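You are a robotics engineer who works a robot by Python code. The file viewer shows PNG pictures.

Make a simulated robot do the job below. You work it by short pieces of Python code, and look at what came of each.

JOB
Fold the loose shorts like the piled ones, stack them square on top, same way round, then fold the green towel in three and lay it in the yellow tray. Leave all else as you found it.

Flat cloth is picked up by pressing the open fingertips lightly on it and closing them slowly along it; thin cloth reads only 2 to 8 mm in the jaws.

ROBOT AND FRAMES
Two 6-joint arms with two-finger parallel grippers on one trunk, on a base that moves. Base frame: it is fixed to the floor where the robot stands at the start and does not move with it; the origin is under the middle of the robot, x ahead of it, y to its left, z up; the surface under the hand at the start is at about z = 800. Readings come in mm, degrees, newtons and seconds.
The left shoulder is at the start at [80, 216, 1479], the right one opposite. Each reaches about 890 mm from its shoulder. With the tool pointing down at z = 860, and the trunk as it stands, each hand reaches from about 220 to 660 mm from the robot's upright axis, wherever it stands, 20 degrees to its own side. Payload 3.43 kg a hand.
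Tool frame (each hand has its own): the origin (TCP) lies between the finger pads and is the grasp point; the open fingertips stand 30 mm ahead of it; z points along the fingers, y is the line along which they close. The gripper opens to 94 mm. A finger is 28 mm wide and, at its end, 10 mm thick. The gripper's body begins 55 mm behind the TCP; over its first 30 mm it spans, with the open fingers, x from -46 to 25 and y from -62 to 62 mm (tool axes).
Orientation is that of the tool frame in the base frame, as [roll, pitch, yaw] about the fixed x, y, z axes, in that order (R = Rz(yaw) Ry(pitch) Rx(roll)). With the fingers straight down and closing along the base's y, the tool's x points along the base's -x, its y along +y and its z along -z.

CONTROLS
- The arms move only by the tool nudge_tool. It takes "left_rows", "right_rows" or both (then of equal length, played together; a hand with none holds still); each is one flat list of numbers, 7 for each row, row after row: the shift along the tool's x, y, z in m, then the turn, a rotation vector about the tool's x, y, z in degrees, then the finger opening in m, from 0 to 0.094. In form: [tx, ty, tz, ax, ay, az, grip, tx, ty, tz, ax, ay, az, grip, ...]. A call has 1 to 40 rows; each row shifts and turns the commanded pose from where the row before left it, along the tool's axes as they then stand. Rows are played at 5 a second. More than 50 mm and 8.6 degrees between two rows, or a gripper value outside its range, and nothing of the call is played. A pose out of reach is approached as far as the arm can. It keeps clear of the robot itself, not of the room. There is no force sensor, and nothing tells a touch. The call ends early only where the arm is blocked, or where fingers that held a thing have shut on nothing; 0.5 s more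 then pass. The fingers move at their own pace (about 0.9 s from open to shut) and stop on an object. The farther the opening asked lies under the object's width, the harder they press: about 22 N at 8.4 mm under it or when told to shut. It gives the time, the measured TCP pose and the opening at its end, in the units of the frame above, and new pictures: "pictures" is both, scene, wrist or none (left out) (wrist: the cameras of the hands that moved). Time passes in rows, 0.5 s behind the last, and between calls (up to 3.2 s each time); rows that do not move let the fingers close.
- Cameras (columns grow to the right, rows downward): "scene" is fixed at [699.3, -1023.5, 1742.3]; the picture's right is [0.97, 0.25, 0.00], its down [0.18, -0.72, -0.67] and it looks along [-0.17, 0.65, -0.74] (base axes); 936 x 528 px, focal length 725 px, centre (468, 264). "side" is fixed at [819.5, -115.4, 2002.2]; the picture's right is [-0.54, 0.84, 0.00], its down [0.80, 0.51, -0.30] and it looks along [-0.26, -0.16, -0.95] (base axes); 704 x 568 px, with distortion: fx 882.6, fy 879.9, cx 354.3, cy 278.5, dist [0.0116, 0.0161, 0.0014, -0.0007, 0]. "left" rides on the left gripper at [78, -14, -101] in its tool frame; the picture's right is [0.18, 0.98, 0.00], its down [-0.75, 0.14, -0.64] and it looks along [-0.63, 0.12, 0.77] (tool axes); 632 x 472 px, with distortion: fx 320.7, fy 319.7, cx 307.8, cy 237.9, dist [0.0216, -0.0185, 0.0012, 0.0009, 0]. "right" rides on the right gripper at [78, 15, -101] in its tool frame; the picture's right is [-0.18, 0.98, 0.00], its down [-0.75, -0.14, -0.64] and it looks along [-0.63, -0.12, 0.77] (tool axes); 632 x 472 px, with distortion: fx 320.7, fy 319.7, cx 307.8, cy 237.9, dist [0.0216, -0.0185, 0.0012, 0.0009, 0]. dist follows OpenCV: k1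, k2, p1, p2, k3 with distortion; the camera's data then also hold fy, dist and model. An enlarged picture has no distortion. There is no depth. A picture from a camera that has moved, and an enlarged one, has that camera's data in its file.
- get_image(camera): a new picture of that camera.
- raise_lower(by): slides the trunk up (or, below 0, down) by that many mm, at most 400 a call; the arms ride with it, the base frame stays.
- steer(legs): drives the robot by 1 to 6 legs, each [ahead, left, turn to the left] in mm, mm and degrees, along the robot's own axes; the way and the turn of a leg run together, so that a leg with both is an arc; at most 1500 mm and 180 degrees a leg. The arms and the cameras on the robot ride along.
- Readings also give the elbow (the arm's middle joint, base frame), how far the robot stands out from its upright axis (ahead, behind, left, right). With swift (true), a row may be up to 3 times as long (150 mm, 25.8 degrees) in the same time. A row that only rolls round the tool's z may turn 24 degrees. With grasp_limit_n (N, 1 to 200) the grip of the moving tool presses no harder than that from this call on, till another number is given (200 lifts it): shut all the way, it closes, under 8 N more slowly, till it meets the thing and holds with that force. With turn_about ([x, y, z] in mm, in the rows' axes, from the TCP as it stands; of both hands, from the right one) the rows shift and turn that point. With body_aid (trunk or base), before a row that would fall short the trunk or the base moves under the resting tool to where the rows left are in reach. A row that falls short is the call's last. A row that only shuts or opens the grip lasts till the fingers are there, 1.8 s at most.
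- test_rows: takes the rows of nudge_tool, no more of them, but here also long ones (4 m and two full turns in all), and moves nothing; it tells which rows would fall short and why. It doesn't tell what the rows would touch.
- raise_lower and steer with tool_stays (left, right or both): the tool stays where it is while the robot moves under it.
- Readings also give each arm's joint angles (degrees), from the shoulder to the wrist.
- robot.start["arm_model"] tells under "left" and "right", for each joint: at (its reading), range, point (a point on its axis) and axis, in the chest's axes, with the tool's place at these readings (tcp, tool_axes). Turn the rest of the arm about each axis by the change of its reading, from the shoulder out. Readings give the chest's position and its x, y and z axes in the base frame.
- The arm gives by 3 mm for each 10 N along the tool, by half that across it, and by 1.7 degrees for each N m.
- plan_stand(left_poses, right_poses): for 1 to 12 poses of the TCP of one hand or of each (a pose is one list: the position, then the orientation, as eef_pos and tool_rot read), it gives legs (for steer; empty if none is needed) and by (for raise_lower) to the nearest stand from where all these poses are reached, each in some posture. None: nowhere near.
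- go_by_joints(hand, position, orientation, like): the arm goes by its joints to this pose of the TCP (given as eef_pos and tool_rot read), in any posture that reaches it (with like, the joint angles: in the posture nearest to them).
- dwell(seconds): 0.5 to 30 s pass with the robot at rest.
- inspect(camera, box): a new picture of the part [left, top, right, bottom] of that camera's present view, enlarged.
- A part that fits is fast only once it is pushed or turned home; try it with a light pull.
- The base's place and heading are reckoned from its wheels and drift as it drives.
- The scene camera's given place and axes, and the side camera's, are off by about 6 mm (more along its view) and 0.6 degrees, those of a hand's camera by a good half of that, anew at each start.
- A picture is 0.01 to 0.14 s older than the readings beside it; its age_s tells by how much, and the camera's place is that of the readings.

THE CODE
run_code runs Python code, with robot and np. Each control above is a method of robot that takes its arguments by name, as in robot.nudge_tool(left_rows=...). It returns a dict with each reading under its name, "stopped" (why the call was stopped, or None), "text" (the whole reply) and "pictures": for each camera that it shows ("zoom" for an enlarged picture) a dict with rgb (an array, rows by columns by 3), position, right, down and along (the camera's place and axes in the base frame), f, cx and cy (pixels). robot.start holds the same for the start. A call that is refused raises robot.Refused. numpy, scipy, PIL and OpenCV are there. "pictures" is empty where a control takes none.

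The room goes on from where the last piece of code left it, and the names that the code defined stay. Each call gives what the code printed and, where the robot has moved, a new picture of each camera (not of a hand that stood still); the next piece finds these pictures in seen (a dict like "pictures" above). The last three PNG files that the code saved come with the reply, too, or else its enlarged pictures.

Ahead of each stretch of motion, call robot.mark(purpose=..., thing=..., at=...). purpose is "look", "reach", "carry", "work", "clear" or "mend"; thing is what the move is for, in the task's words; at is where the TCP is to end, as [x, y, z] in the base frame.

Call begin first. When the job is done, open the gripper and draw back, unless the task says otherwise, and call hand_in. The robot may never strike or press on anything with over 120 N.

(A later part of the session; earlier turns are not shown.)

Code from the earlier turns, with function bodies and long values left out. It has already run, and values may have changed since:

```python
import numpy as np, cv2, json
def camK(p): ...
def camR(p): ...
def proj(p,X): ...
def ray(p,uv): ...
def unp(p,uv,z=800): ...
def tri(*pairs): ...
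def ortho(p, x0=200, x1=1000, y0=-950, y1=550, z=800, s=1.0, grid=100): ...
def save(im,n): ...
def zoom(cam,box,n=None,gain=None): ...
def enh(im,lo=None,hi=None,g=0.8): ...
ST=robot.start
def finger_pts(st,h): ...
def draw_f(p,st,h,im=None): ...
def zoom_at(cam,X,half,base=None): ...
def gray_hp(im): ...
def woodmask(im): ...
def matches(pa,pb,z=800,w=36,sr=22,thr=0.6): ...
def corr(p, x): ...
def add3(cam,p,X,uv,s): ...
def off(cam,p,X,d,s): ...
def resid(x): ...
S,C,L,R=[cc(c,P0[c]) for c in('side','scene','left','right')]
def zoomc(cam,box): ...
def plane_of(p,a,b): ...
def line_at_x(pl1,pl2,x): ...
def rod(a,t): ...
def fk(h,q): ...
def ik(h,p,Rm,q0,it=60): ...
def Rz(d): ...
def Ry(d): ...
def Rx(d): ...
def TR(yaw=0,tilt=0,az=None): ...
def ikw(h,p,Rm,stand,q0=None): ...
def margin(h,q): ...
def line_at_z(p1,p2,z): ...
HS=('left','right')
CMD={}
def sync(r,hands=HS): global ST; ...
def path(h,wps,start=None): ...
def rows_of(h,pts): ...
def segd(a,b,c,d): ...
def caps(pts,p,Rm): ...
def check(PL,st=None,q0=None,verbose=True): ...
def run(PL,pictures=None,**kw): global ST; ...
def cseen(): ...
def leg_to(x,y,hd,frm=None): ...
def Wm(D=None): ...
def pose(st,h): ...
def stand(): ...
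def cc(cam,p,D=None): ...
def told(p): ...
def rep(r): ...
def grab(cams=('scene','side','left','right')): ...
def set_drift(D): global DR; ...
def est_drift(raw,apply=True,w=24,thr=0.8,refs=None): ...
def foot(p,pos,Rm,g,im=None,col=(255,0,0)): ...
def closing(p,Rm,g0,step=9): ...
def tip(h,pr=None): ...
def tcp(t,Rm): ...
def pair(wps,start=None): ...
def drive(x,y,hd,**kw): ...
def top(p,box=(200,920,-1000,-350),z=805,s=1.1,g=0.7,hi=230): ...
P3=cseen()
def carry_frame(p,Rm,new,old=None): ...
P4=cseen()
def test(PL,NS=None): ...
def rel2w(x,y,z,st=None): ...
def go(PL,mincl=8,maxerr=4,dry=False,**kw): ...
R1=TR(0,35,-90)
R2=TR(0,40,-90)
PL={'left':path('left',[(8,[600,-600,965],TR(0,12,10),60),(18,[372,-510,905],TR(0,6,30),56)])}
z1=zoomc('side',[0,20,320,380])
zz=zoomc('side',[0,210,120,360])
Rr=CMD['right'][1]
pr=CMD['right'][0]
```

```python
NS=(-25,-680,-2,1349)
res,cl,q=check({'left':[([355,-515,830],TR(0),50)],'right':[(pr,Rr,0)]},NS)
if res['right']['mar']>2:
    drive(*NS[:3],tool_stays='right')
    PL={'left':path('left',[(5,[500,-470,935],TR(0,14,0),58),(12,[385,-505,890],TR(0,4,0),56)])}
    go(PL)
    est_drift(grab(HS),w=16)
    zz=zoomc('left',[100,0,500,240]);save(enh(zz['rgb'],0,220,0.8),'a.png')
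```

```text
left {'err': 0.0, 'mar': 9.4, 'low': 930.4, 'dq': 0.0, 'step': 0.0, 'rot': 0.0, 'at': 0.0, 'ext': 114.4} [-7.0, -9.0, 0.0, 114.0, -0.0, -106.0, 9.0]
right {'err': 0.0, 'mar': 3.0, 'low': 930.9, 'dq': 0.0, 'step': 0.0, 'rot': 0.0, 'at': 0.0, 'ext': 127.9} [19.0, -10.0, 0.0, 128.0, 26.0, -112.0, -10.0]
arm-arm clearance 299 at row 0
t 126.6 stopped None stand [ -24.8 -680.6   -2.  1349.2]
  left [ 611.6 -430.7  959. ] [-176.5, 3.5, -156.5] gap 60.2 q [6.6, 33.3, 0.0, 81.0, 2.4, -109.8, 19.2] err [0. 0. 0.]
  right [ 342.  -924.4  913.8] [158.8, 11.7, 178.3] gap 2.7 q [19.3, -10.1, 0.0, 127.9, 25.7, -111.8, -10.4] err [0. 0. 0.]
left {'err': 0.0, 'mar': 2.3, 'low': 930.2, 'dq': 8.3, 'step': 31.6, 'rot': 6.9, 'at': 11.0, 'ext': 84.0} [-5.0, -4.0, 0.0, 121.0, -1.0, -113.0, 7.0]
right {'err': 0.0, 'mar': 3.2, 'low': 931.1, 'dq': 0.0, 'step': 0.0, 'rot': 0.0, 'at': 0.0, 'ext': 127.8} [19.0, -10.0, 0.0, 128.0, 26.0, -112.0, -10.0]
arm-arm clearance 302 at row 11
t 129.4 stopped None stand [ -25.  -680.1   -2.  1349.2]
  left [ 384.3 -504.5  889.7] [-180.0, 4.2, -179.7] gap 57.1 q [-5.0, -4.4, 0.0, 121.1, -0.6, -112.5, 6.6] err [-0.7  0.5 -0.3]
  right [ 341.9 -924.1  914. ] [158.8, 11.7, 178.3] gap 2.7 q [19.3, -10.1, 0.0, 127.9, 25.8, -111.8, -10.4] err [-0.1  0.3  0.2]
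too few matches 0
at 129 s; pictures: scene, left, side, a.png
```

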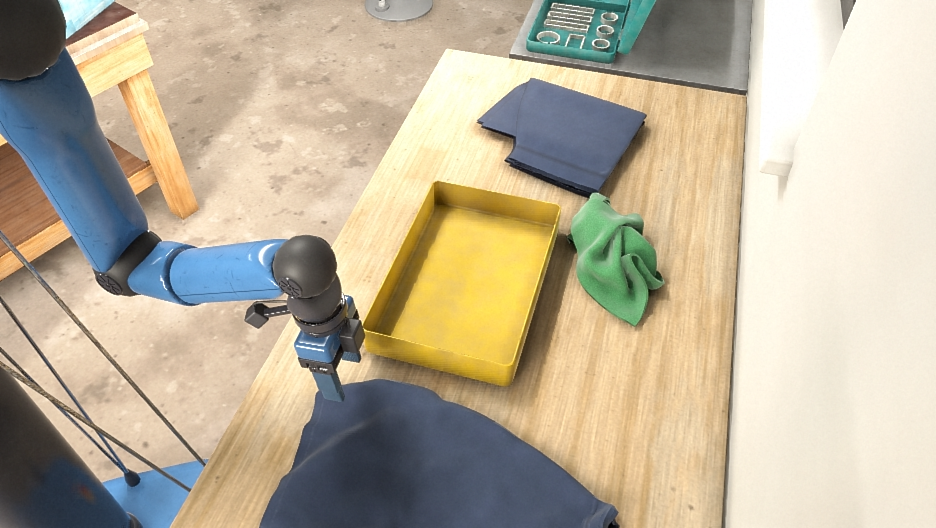

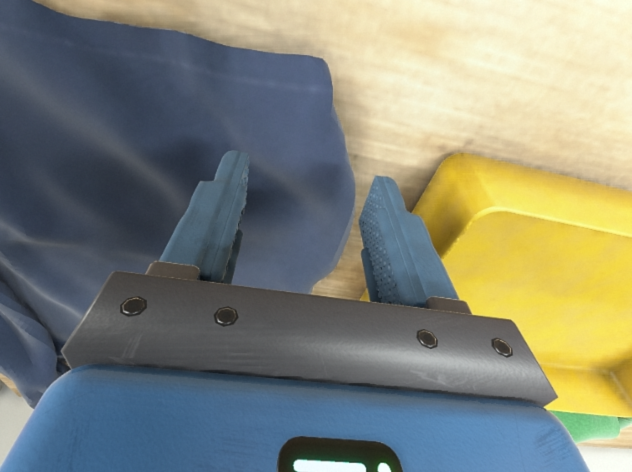

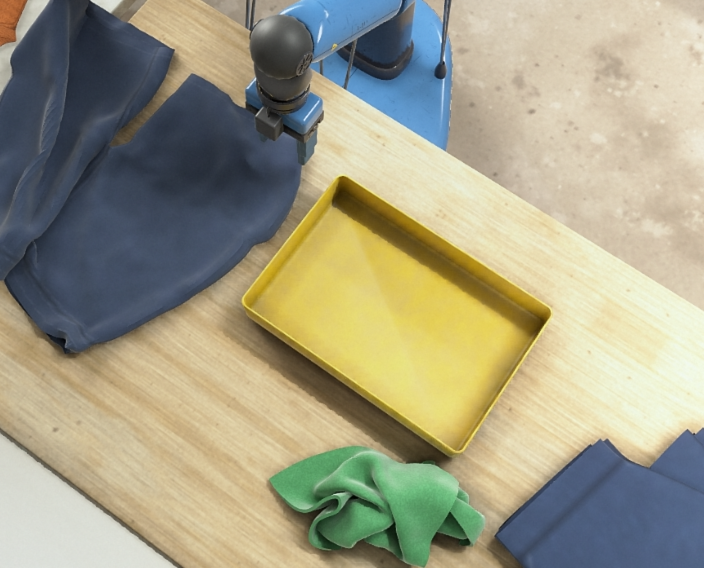

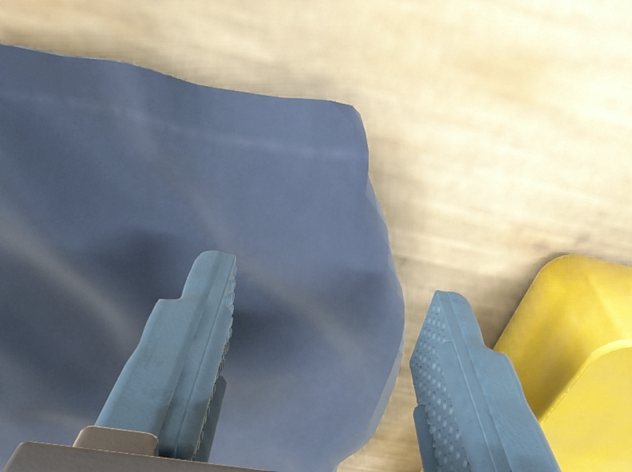

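```python
z1=zoomc('side',[0,0,320,380])
save(np.hstack([top(z1,(250,850,-1000,-400),s=1.2,hi=180),top(zz,(280,480,-620,-420),z=808,s=3.6,hi=230)]),'a.png')
print(tri((zz,[354,106]),(cc('scene',seen['scene']),[317,392])))
```

```text
(array([ 340.3, -507.8,  812.4]), [2.0, 2.0])
at 129 s; pictures: a.png
```

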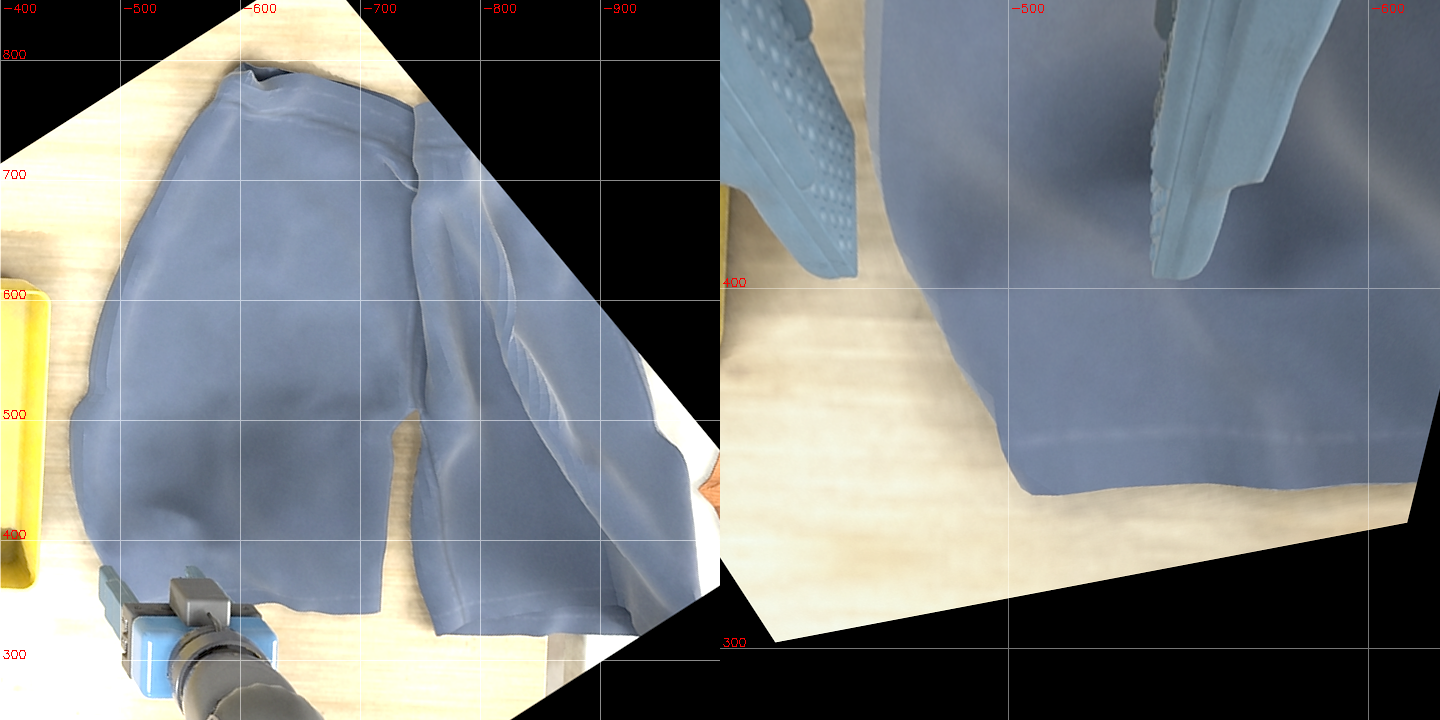

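```python
pL=[361,-504,832];RL=TR(25)
PL={'left':path('left',[(6,[363,-504,858],RL,44),(9,pL,None,None)])+closing(pL,RL,44,7)+[(np.array(pL,float),RL,0)]}
if go(PL,grasp_limit_n=9) and ST['left_finger_gap']>2:
    robot.mark(purpose='work',thing='loose shorts: free the left hem corner',at=told([362,-528,920]))
    R1=TR(20,14,10)
    go({'left':path('left',[(8,tcp([368,-528,893],R1),R1,0)])})
zz=zoomc('left',[100,0,500,240]);save(enh(zz['rgb'],0,220,0.8),'a.png')
zz=zoomc('scene',[270,330,450,480]);save(enh(zz['rgb'],0,220,0.8),'b.png')
zz=zoomc('side',[220,70,360,230]);save(enh(zz['rgb'],0,200,0.8),'c.png')
```

```text
left {'err': 0.2, 'mar': 2.2, 'low': 930.1, 'dq': 6.1, 'step': 11.0, 'rot': 6.1, 'at': 3.0, 'ext': 114.0} [-5.0, -8.0, 0.0, 114.0, -0.0, -106.0, 32.0]
right {'err': 0.0, 'mar': 3.2, 'low': 931.1, 'dq': 0.0, 'step': 0.0, 'rot': 0.0, 'at': 0.0, 'ext': 127.7} [19.0, -10.0, 0.0, 128.0, 26.0, -112.0, -10.0]
arm-arm clearance 302 at row 0
t 135.1 stopped None stand [ -25.2 -680.4   -2.  1349.2]
  left [ 361.2 -504.   834. ] [-179.6, 0.0, -154.7] gap 4.4 q [-4.8, -8.1, 0.0, 114.5, 0.4, -106.1, 31.7] err [ 0.2 -0.   2. ]
  right [ 341.7 -924.3  914. ] [158.8, 11.8, 178.3] gap 2.7 q [19.3, -10.1, 0.0, 127.9, 25.8, -111.8, -10.4] err [-0.3  0.1  0.2]
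left {'err': 0.2, 'mar': 6.2, 'low': 930.4, 'dq': 3.4, 'step': 17.2, 'rot': 2.7, 'at': 6.0, 'ext': 114.9} [-14.0, -11.0, 0.0, 132.0, -6.0, -109.0, 33.0]
right {'err': 0.0, 'mar': 3.2, 'low': 931.1, 'dq': 0.0, 'step': 0.0, 'rot': 0.0, 'at': 0.0, 'ext': 127.7} [19.0, -10.0, 0.0, 128.0, 26.0, -112.0, -10.0]
arm-arm clearance 275 at row 7
t 137.2 stopped None stand [ -24.8 -680.2   -2.  1349.2]
  left [ 360.9 -528.8  922.1] [-177.5, 13.7, -159.2] gap 3.7 q [-13.7, -10.6, 0.0, 132.3, -6.3, -108.9, 33.0] err [ 0.   0.4 -0. ]
  right [ 342.  -924.1  913.9] [158.8, 11.7, 178.3] gap 2.7 q [19.3, -10.1, 0.0, 127.9, 25.8, -111.8, -10.4] err [0.  0.3 0.1]
at 137 s; pictures: scene, left, side, a.png, b.png, c.png
```

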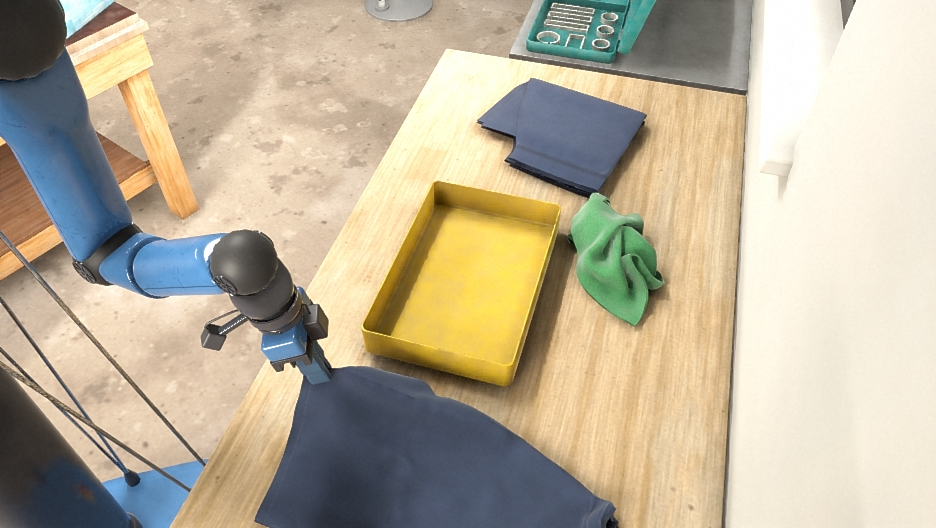

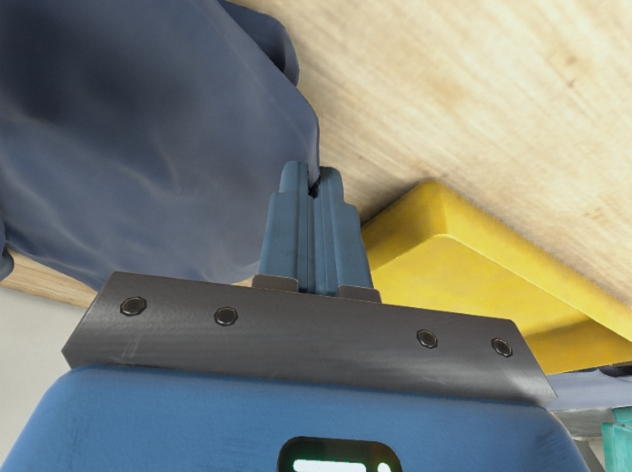

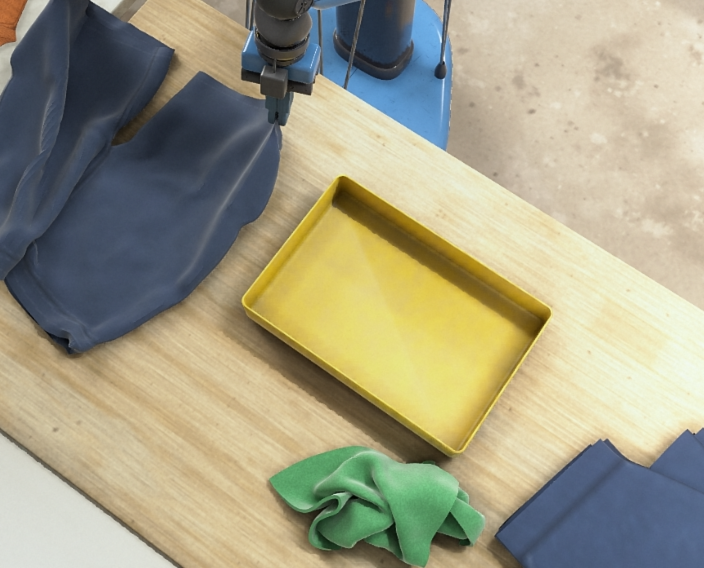

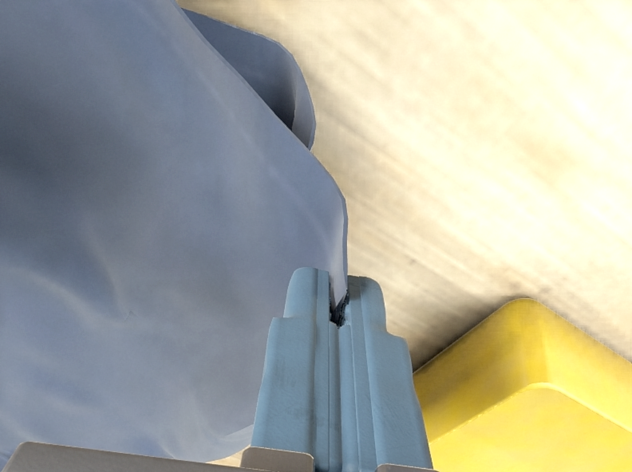

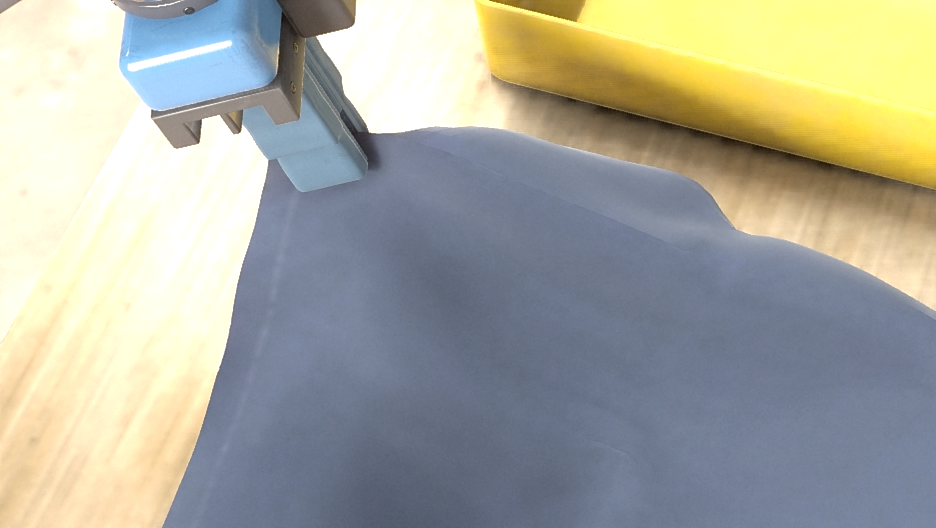

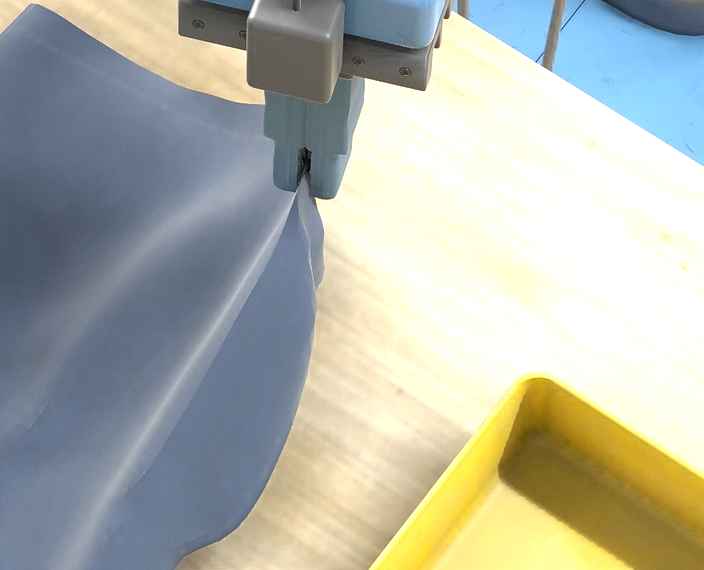

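```python
R1=TR(10,10,-30);R2=TR(4,14,-80)
PL={'left':path('left',[(7,tcp([360,-452,868],R1),R1,0),(13,tcp([354,-428,818],R2),R2,0)])}
go(PL)
zz=zoomc('left',[0,0,500,260]);save(enh(zz['rgb'],0,220,0.8),'a.png')
z1=zoomc('side',[0,0,360,380]);z2=zoomc('scene',[220,330,640,528])
save(np.hstack([top(z1,(250,850,-1000,-380),s=1.1,hi=180),top(z2,(250,850,-800,-380),s=1.1,hi=180)]),'b.png')
```

```text
left {'err': 0.0, 'mar': 5.5, 'low': 930.4, 'dq': 5.5, 'step': 16.0, 'rot': 2.6, 'at': 0.0, 'ext': 116.0} [21.0, -8.0, 0.0, 116.0, 15.0, -109.0, -10.0]
right {'err': 0.0, 'mar': 3.2, 'low': 931.1, 'dq': 0.0, 'step': 0.0, 'rot': 0.0, 'at': 0.0, 'ext': 127.7} [19.0, -10.0, 0.0, 128.0, 26.0, -112.0, -10.0]
arm-arm clearance 279 at row 0
t 140.2 stopped None stand [ -24.8 -680.2   -2.  1349.2]
  left [ 353.  -420.3  846.7] [-166.4, 1.4, -175.2] gap 3.7 q [20.6, -8.4, 0.0, 116.0, 14.4, -109.0, -9.9] err [ 0.3  0.6 -0.4]
  right [ 342.  -924.1  913.9] [158.8, 11.7, 178.3] gap 2.7 q [19.3, -10.1, 0.0, 127.9, 25.8, -111.8, -10.4] err [0.  0.3 0.1]
at 140 s; pictures: scene, left, side, a.png, b.png
```

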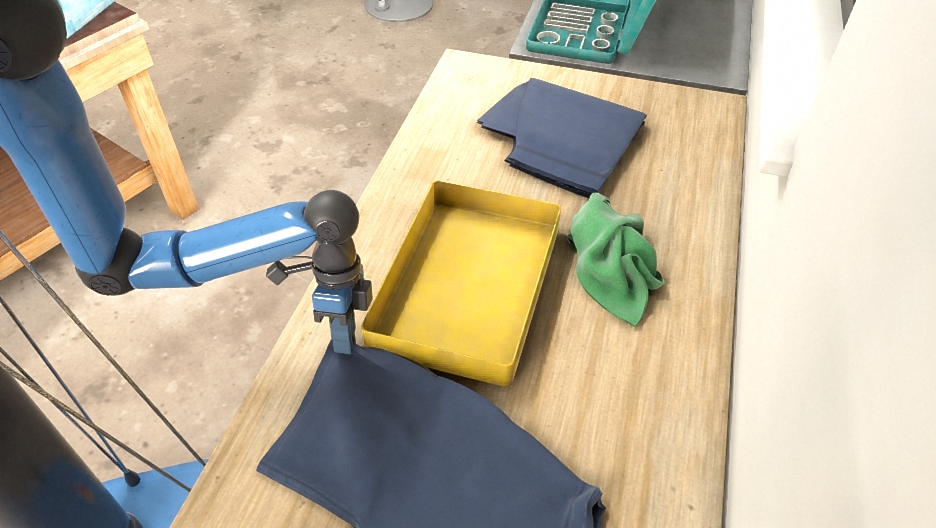

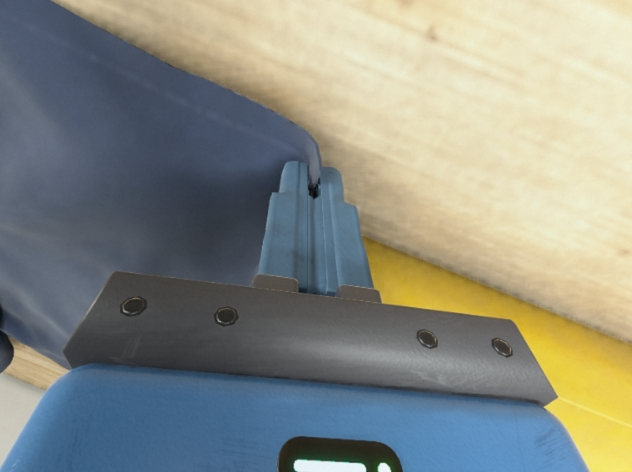

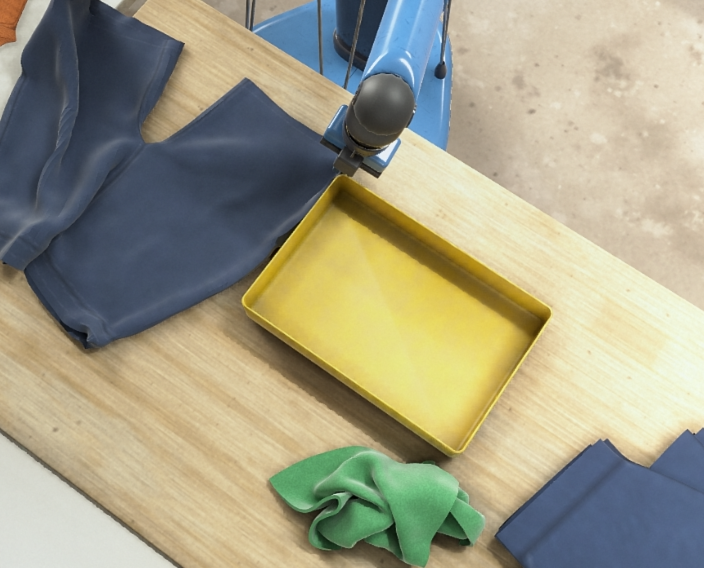

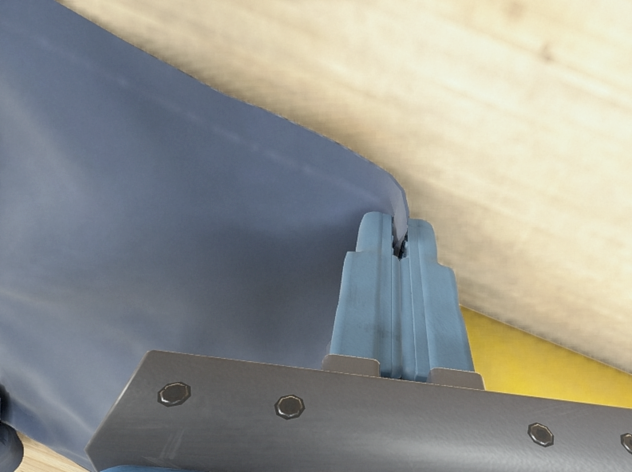

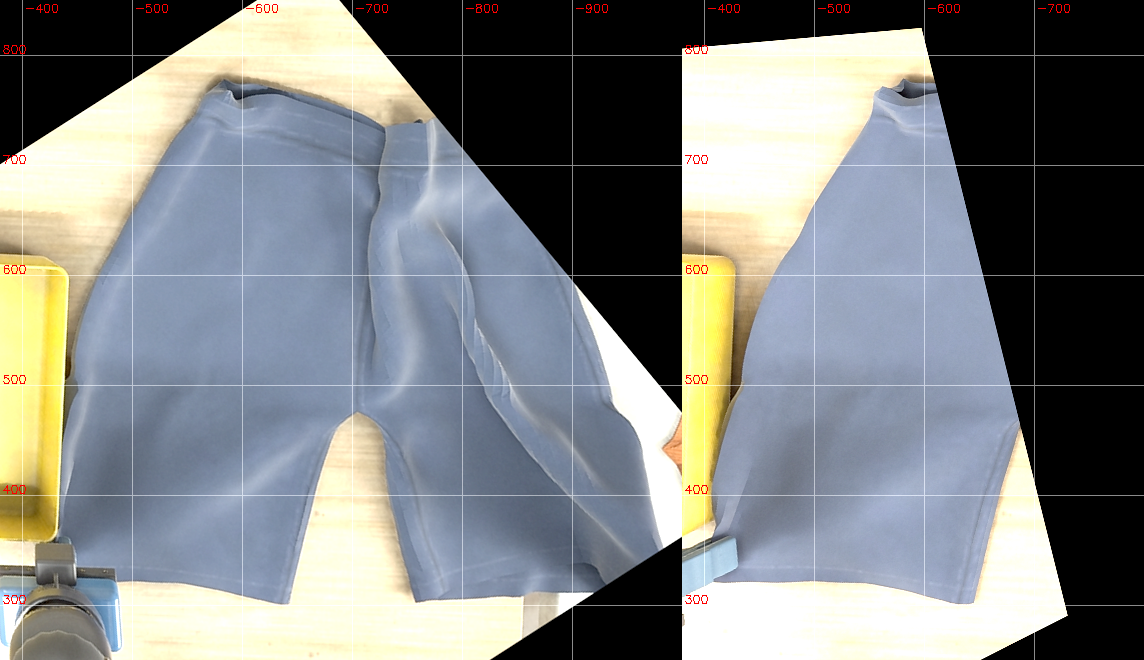

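```python
rr=cc('right',robot.get_image(camera='right')['pictures']['right']);save(enh(rr['rgb'],0,230,0.8),'a.png')
print(proj(rr,[[302,-642,803],[325,-425,803],[303,-758,803]]))
z2=zoomc('scene',[240,335,400,490]);save(enh(z2['rgb'],0,200,0.8),'b.png')
z3=zoomc('side',[220,130,370,290]);save(enh(z3['rgb'],0,180,0.8),'c.png')
```

```text
[[   629.2978664     -85.55256815]
 [-10000.         -10000.        ]
 [   489.93462497    -51.18276997]]
at 140 s; pictures: a.png, b.png, c.png
```

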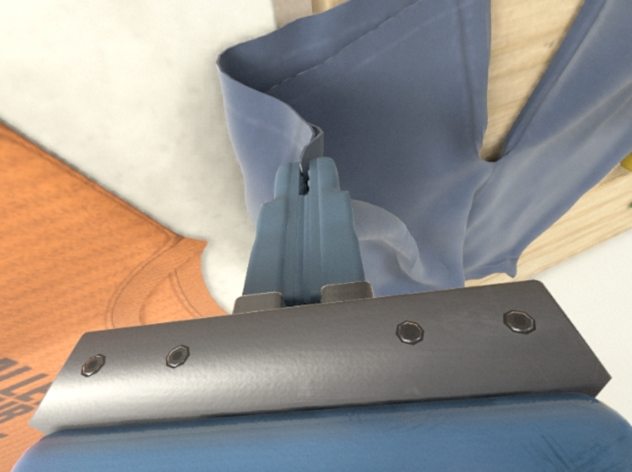

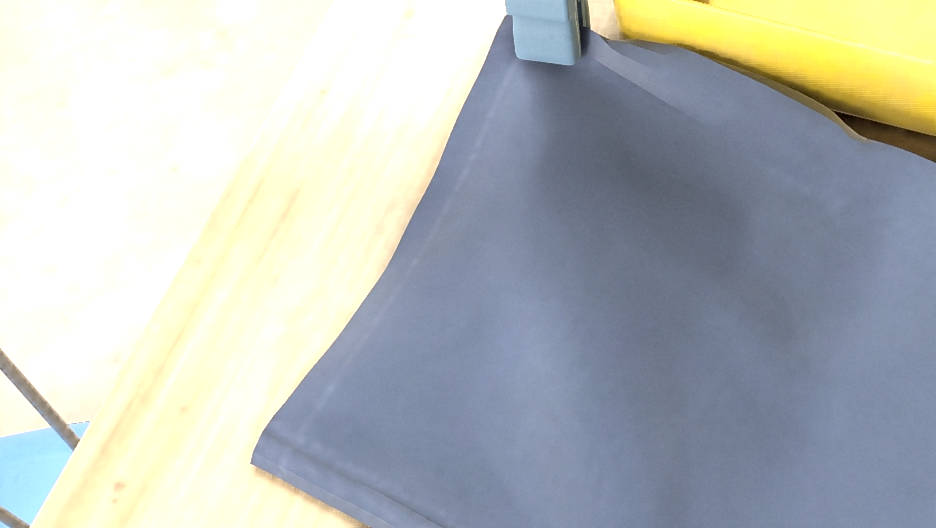

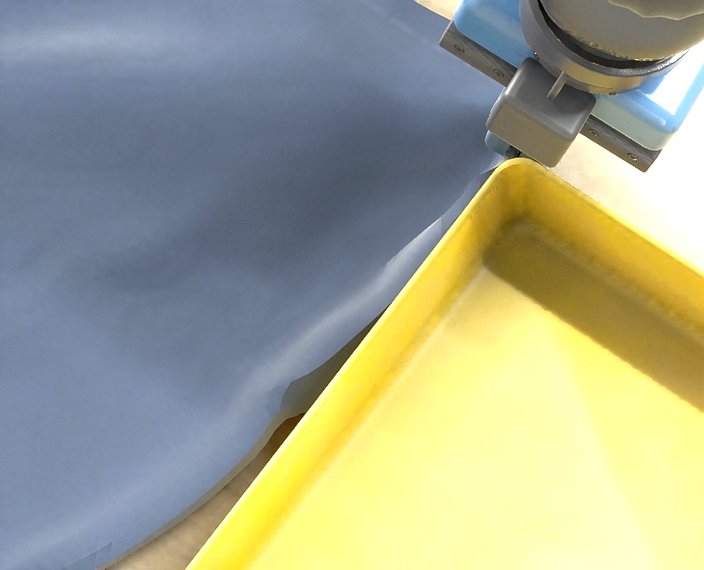

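```python
robot.mark(purpose='clear',thing='loose shorts, left hem corner',at=told([400,-450,920]))
p,Rm=CMD['left']
NS=(58,-690,-25,1349)
pp,RR=carry_frame([715,-760,950],TR(0,8,-10),NS);print(pp)
PL={'left':path('left',[(1,None,None,14),(3,None,None,24),(8,[362,-428,895],TR(6,12,-20),30),(19,pp,RR,64)])}
if go(PL,grasp_limit_n=200):
    robot.mark(purpose='reach',thing='loose shorts, right waist corner',at=told([735,-770,840]))
    drive(*NS[:3],tool_stays='right')
    est_drift(grab(HS),w=16,refs=(S,C,P3['left'],P4['left']))
    zz=zoomc('left',[80,0,560,280]);save(enh(zz['rgb'],0,200,0.8),'a.png')
```

```text
[ 607.21956887 -487.42586969  950.        ]
left {'err': 0.1, 'mar': 2.7, 'low': 930.1, 'dq': 6.3, 'step': 33.9, 'rot': 3.4, 'at': 3.0, 'ext': 84.5} [-1.0, 30.0, 0.0, 85.0, -2.0, -107.0, 25.0]
right {'err': 0.0, 'mar': 3.2, 'low': 931.1, 'dq': 0.0, 'step': 0.0, 'rot': 0.0, 'at': 0.0, 'ext': 127.7} [19.0, -10.0, 0.0, 128.0, 26.0, -112.0, -10.0]
arm-arm clearance 298 at row 6
t 144.8 stopped None stand [ -25.  -680.1   -2.  1349.2]
  left [ 606.6 -487.4  949.9] [-178.4, 7.8, -156.7] gap 63.9 q [-0.9, 30.0, 0.0, 84.7, -2.0, -107.0, 24.9] err [-0.6  0.  -0.1]
  right [ 341.9 -924.1  914. ] [158.8, 11.7, 178.3] gap 2.7 q [19.3, -10.1, 0.0, 127.9, 25.8, -111.8, -10.4] err [-0.1  0.3  0.2]
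t 148.8 stopped None stand [  55.2 -689.9  -25.  1349.2]
  left [ 712.1 -758.9  950.2] [-178.4, 7.8, -179.7] gap 63.9 q [-0.8, 30.0, 0.0, 84.8, -2.0, -107.0, 24.9] err [0. 0. 0.]
  right [ 338.9 -923.7  913.8] [158.8, 12.0, 178.2] gap 2.7 q [-8.4, -10.1, 0.0, 127.8, 25.0, -109.7, -6.4] err [0. 0. 0.]
matches 83 centre [ 848. -518.] shift [ 1.16  1.2  -0.11] median resid 0.15 {'right': array([ 2.3, -0.1]), 'left': array([1.2, 1.2])}
DR [ 4.25 -5.68 -0.5 ]
at 149 s; pictures: scene, right, left, side, a.png
```

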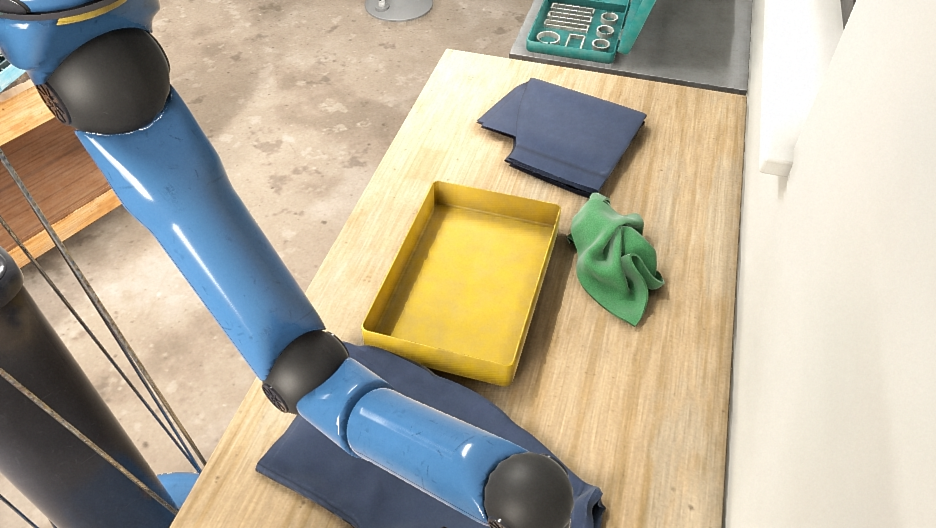

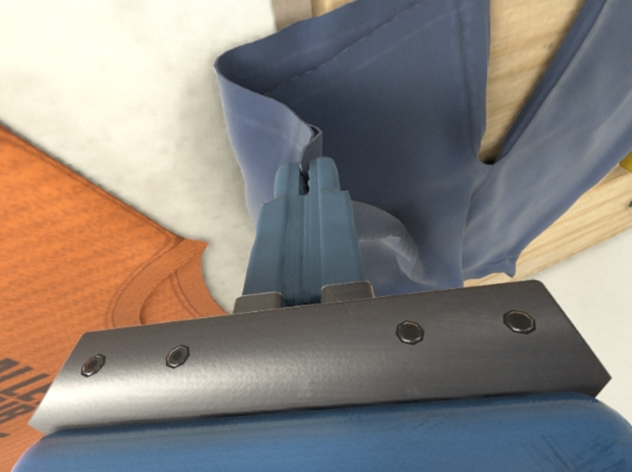

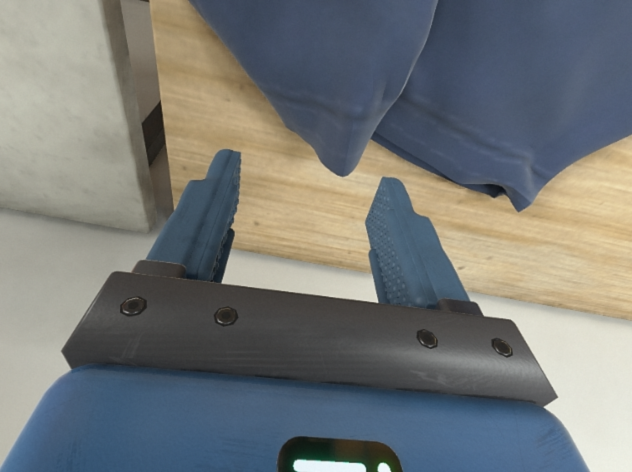

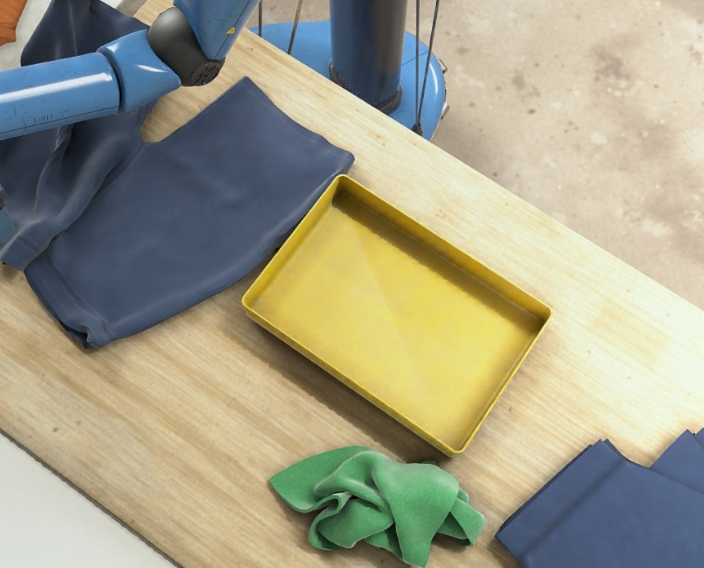

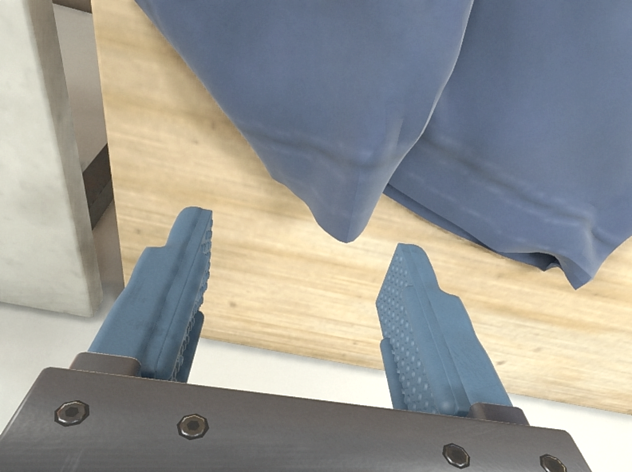

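```python
za=zoomc('left',[250,70,410,190]);zb=zoomc('side',[0,210,90,300])
save(enh(za['rgb'],20,200,0.9),'a.png');save(enh(zb['rgb'],20,200,0.9),'b.png')
save(np.hstack([top(zz,(640,820,-880,-540),z=z,s=2.2,hi=200) for z in(803,835)]),'c.png')
```

```text
at 149 s; pictures: a.png, b.png, c.png
```

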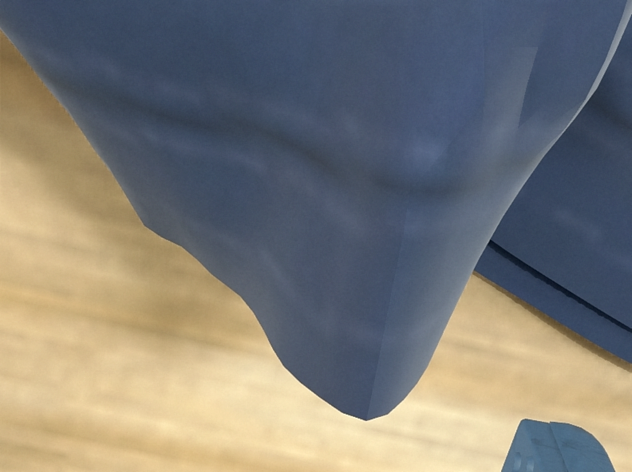

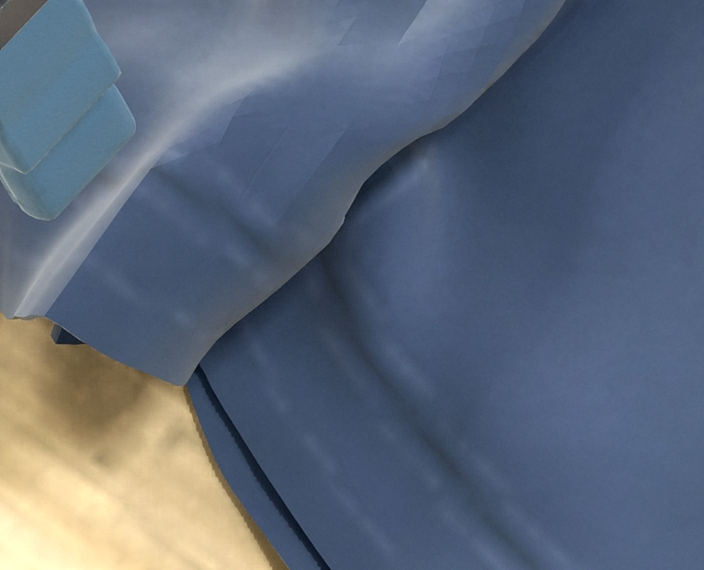

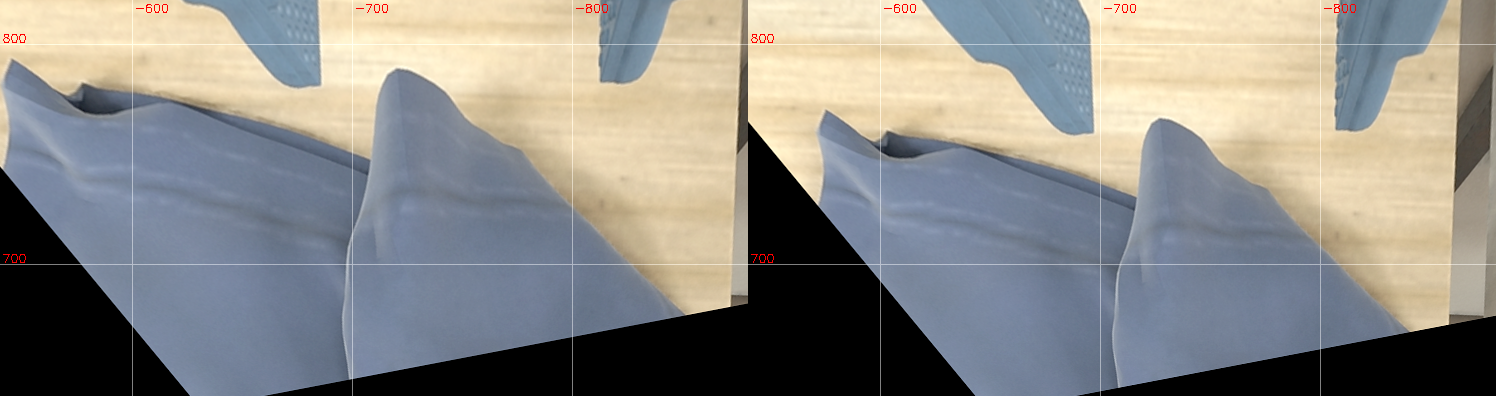

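```python
print(tri((za,[366,419]),(zb,[45,316])),unp(za,[146,226],804).round(0),unp(zb,[[52,338],[82,344]],803).round(0))
pL=[730,-784,830.5];RL=TR(38)
PL={'left':path('left',[(8,[732,-788,880],RL,50),(13,pL,None,None)])+closing(pL,RL,50,8)}
go(PL)
zz=zoomc('left',[200,60,440,260]);save(enh(zz['rgb'],0,200,0.8),'a.png')
```

```text
(array([ 743.3, -733.4,  867.5]), [0.3, 0.3]) [ 752. -776.  804.] [[ 742. -763.  803.]
 [ 739. -756.  803.]]
left {'err': 0.2, 'mar': 8.3, 'low': 1000.3, 'dq': 7.4, 'step': 13.1, 'rot': 7.2, 'at': 11.0, 'ext': 47.5} [-2.0, 39.0, 0.0, 47.0, -0.0, -87.0, 65.0]
right {'err': 0.0, 'mar': 5.4, 'low': 931.2, 'dq': 0.0, 'step': 0.0, 'rot': 0.0, 'at': 0.0, 'ext': 127.8} [-8.0, -10.0, 0.0, 128.0, 25.0, -110.0, -6.0]
arm-arm clearance 211 at row 4
t 158.7 stopped None stand [  54.3 -686.7  -25.1 1349.1]
  left [ 730.4 -783.5  835.9] [179.9, -0.1, -141.3] gap 8.5 q [-1.7, 39.3, 0.0, 47.9, 0.1, -87.4, 64.9] err [0.4 0.5 5.4]
  right [ 338.2 -921.3  914.2] [158.9, 12.0, 178.2] gap 2.7 q [-8.4, -10.1, 0.0, 127.8, 25.0, -109.7, -6.4] err [-1.1  0.2  0.4]
at 159 s; pictures: scene, left, side, a.png
```

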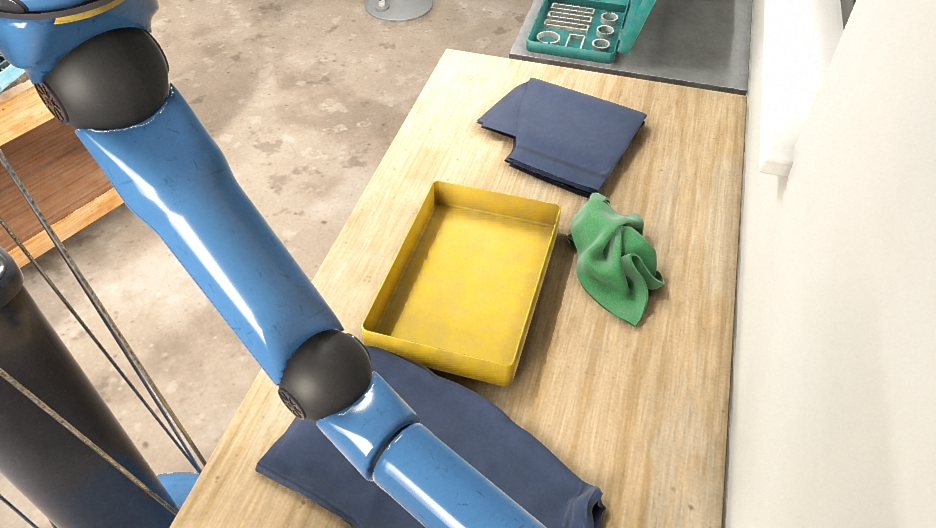

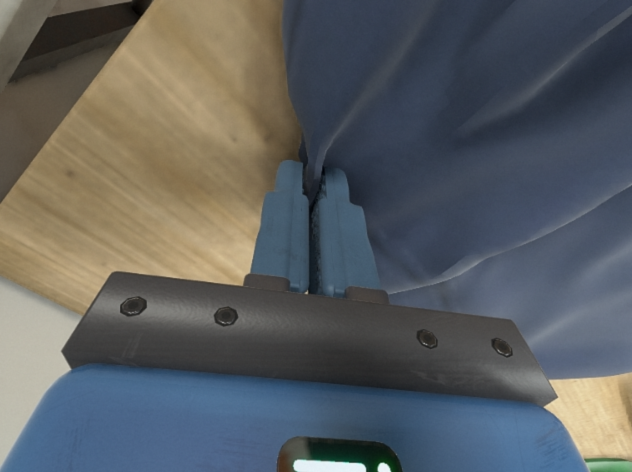

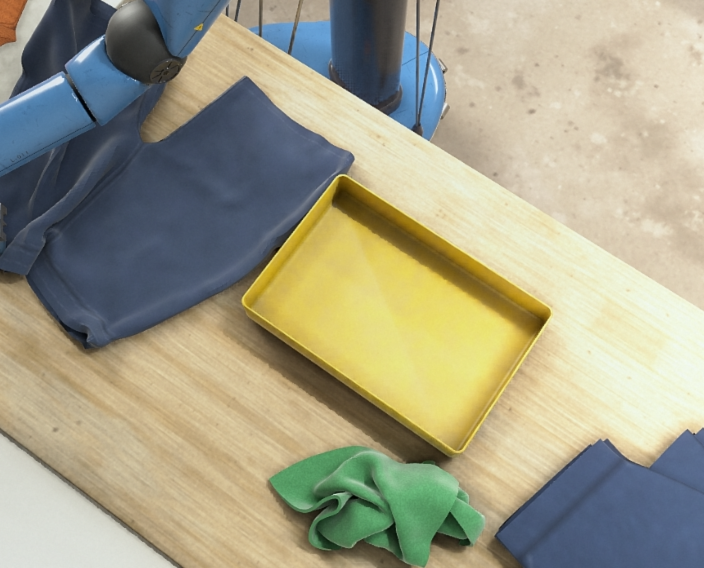

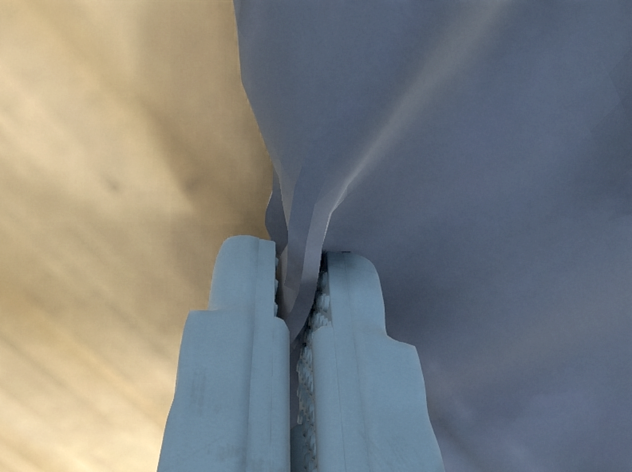

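```python
RL=TR(18,18,40);RR=TR(-3,22,45)
PL={'left':path('left',[(3,[728,-792,865],None,0),(13,tcp([718,-905,888],RL),RL,0)]),
    'right':path('right',[(13,tcp([296,-948,915],RR),RR,0)])}
robot.mark(purpose='work',thing='loose shorts: fold lengthwise',at=told([718,-905,915]))
go(PL)
z1=zoomc('side',[0,0,360,380]);save(top(z1,(220,850,-1000,-380),s=1.2,hi=180),'a.png')
```

```text
left {'err': 0.3, 'mar': 20.3, 'low': 1035.7, 'dq': 3.3, 'step': 18.1, 'rot': 4.0, 'at': 4.0, 'ext': 42.8} [-19.0, 49.0, 0.0, 43.0, -18.0, -90.0, 62.0]
right {'err': 0.1, 'mar': 1.5, 'low': 931.0, 'dq': 1.4, 'step': 7.9, 'rot': 0.7, 'at': 6.0, 'ext': 127.8} [0.0, -16.0, 0.0, 139.0, 23.0, -114.0, -12.0]
arm-arm clearance 187 at row 12
t 161.8 stopped None stand [  56.2 -687.4  -25.1 1349.2]
  left [ 711.  -911.3  916.6] [172.8, 16.6, -162.8] gap 3.4 q [-18.9, 48.5, 0.0, 43.7, -18.0, -90.3, 61.3] err [ 0.1 -0.3  0.1]
  right [ 288.8 -956.3  943.1] [163.5, 14.5, 175.6] gap 2.7 q [0.3, -16.5, 0.0, 139.6, 22.5, -113.6, -11.8] err [ 0.7 -0.3  0.3]
at 162 s; pictures: scene, right, left, side, a.png
```

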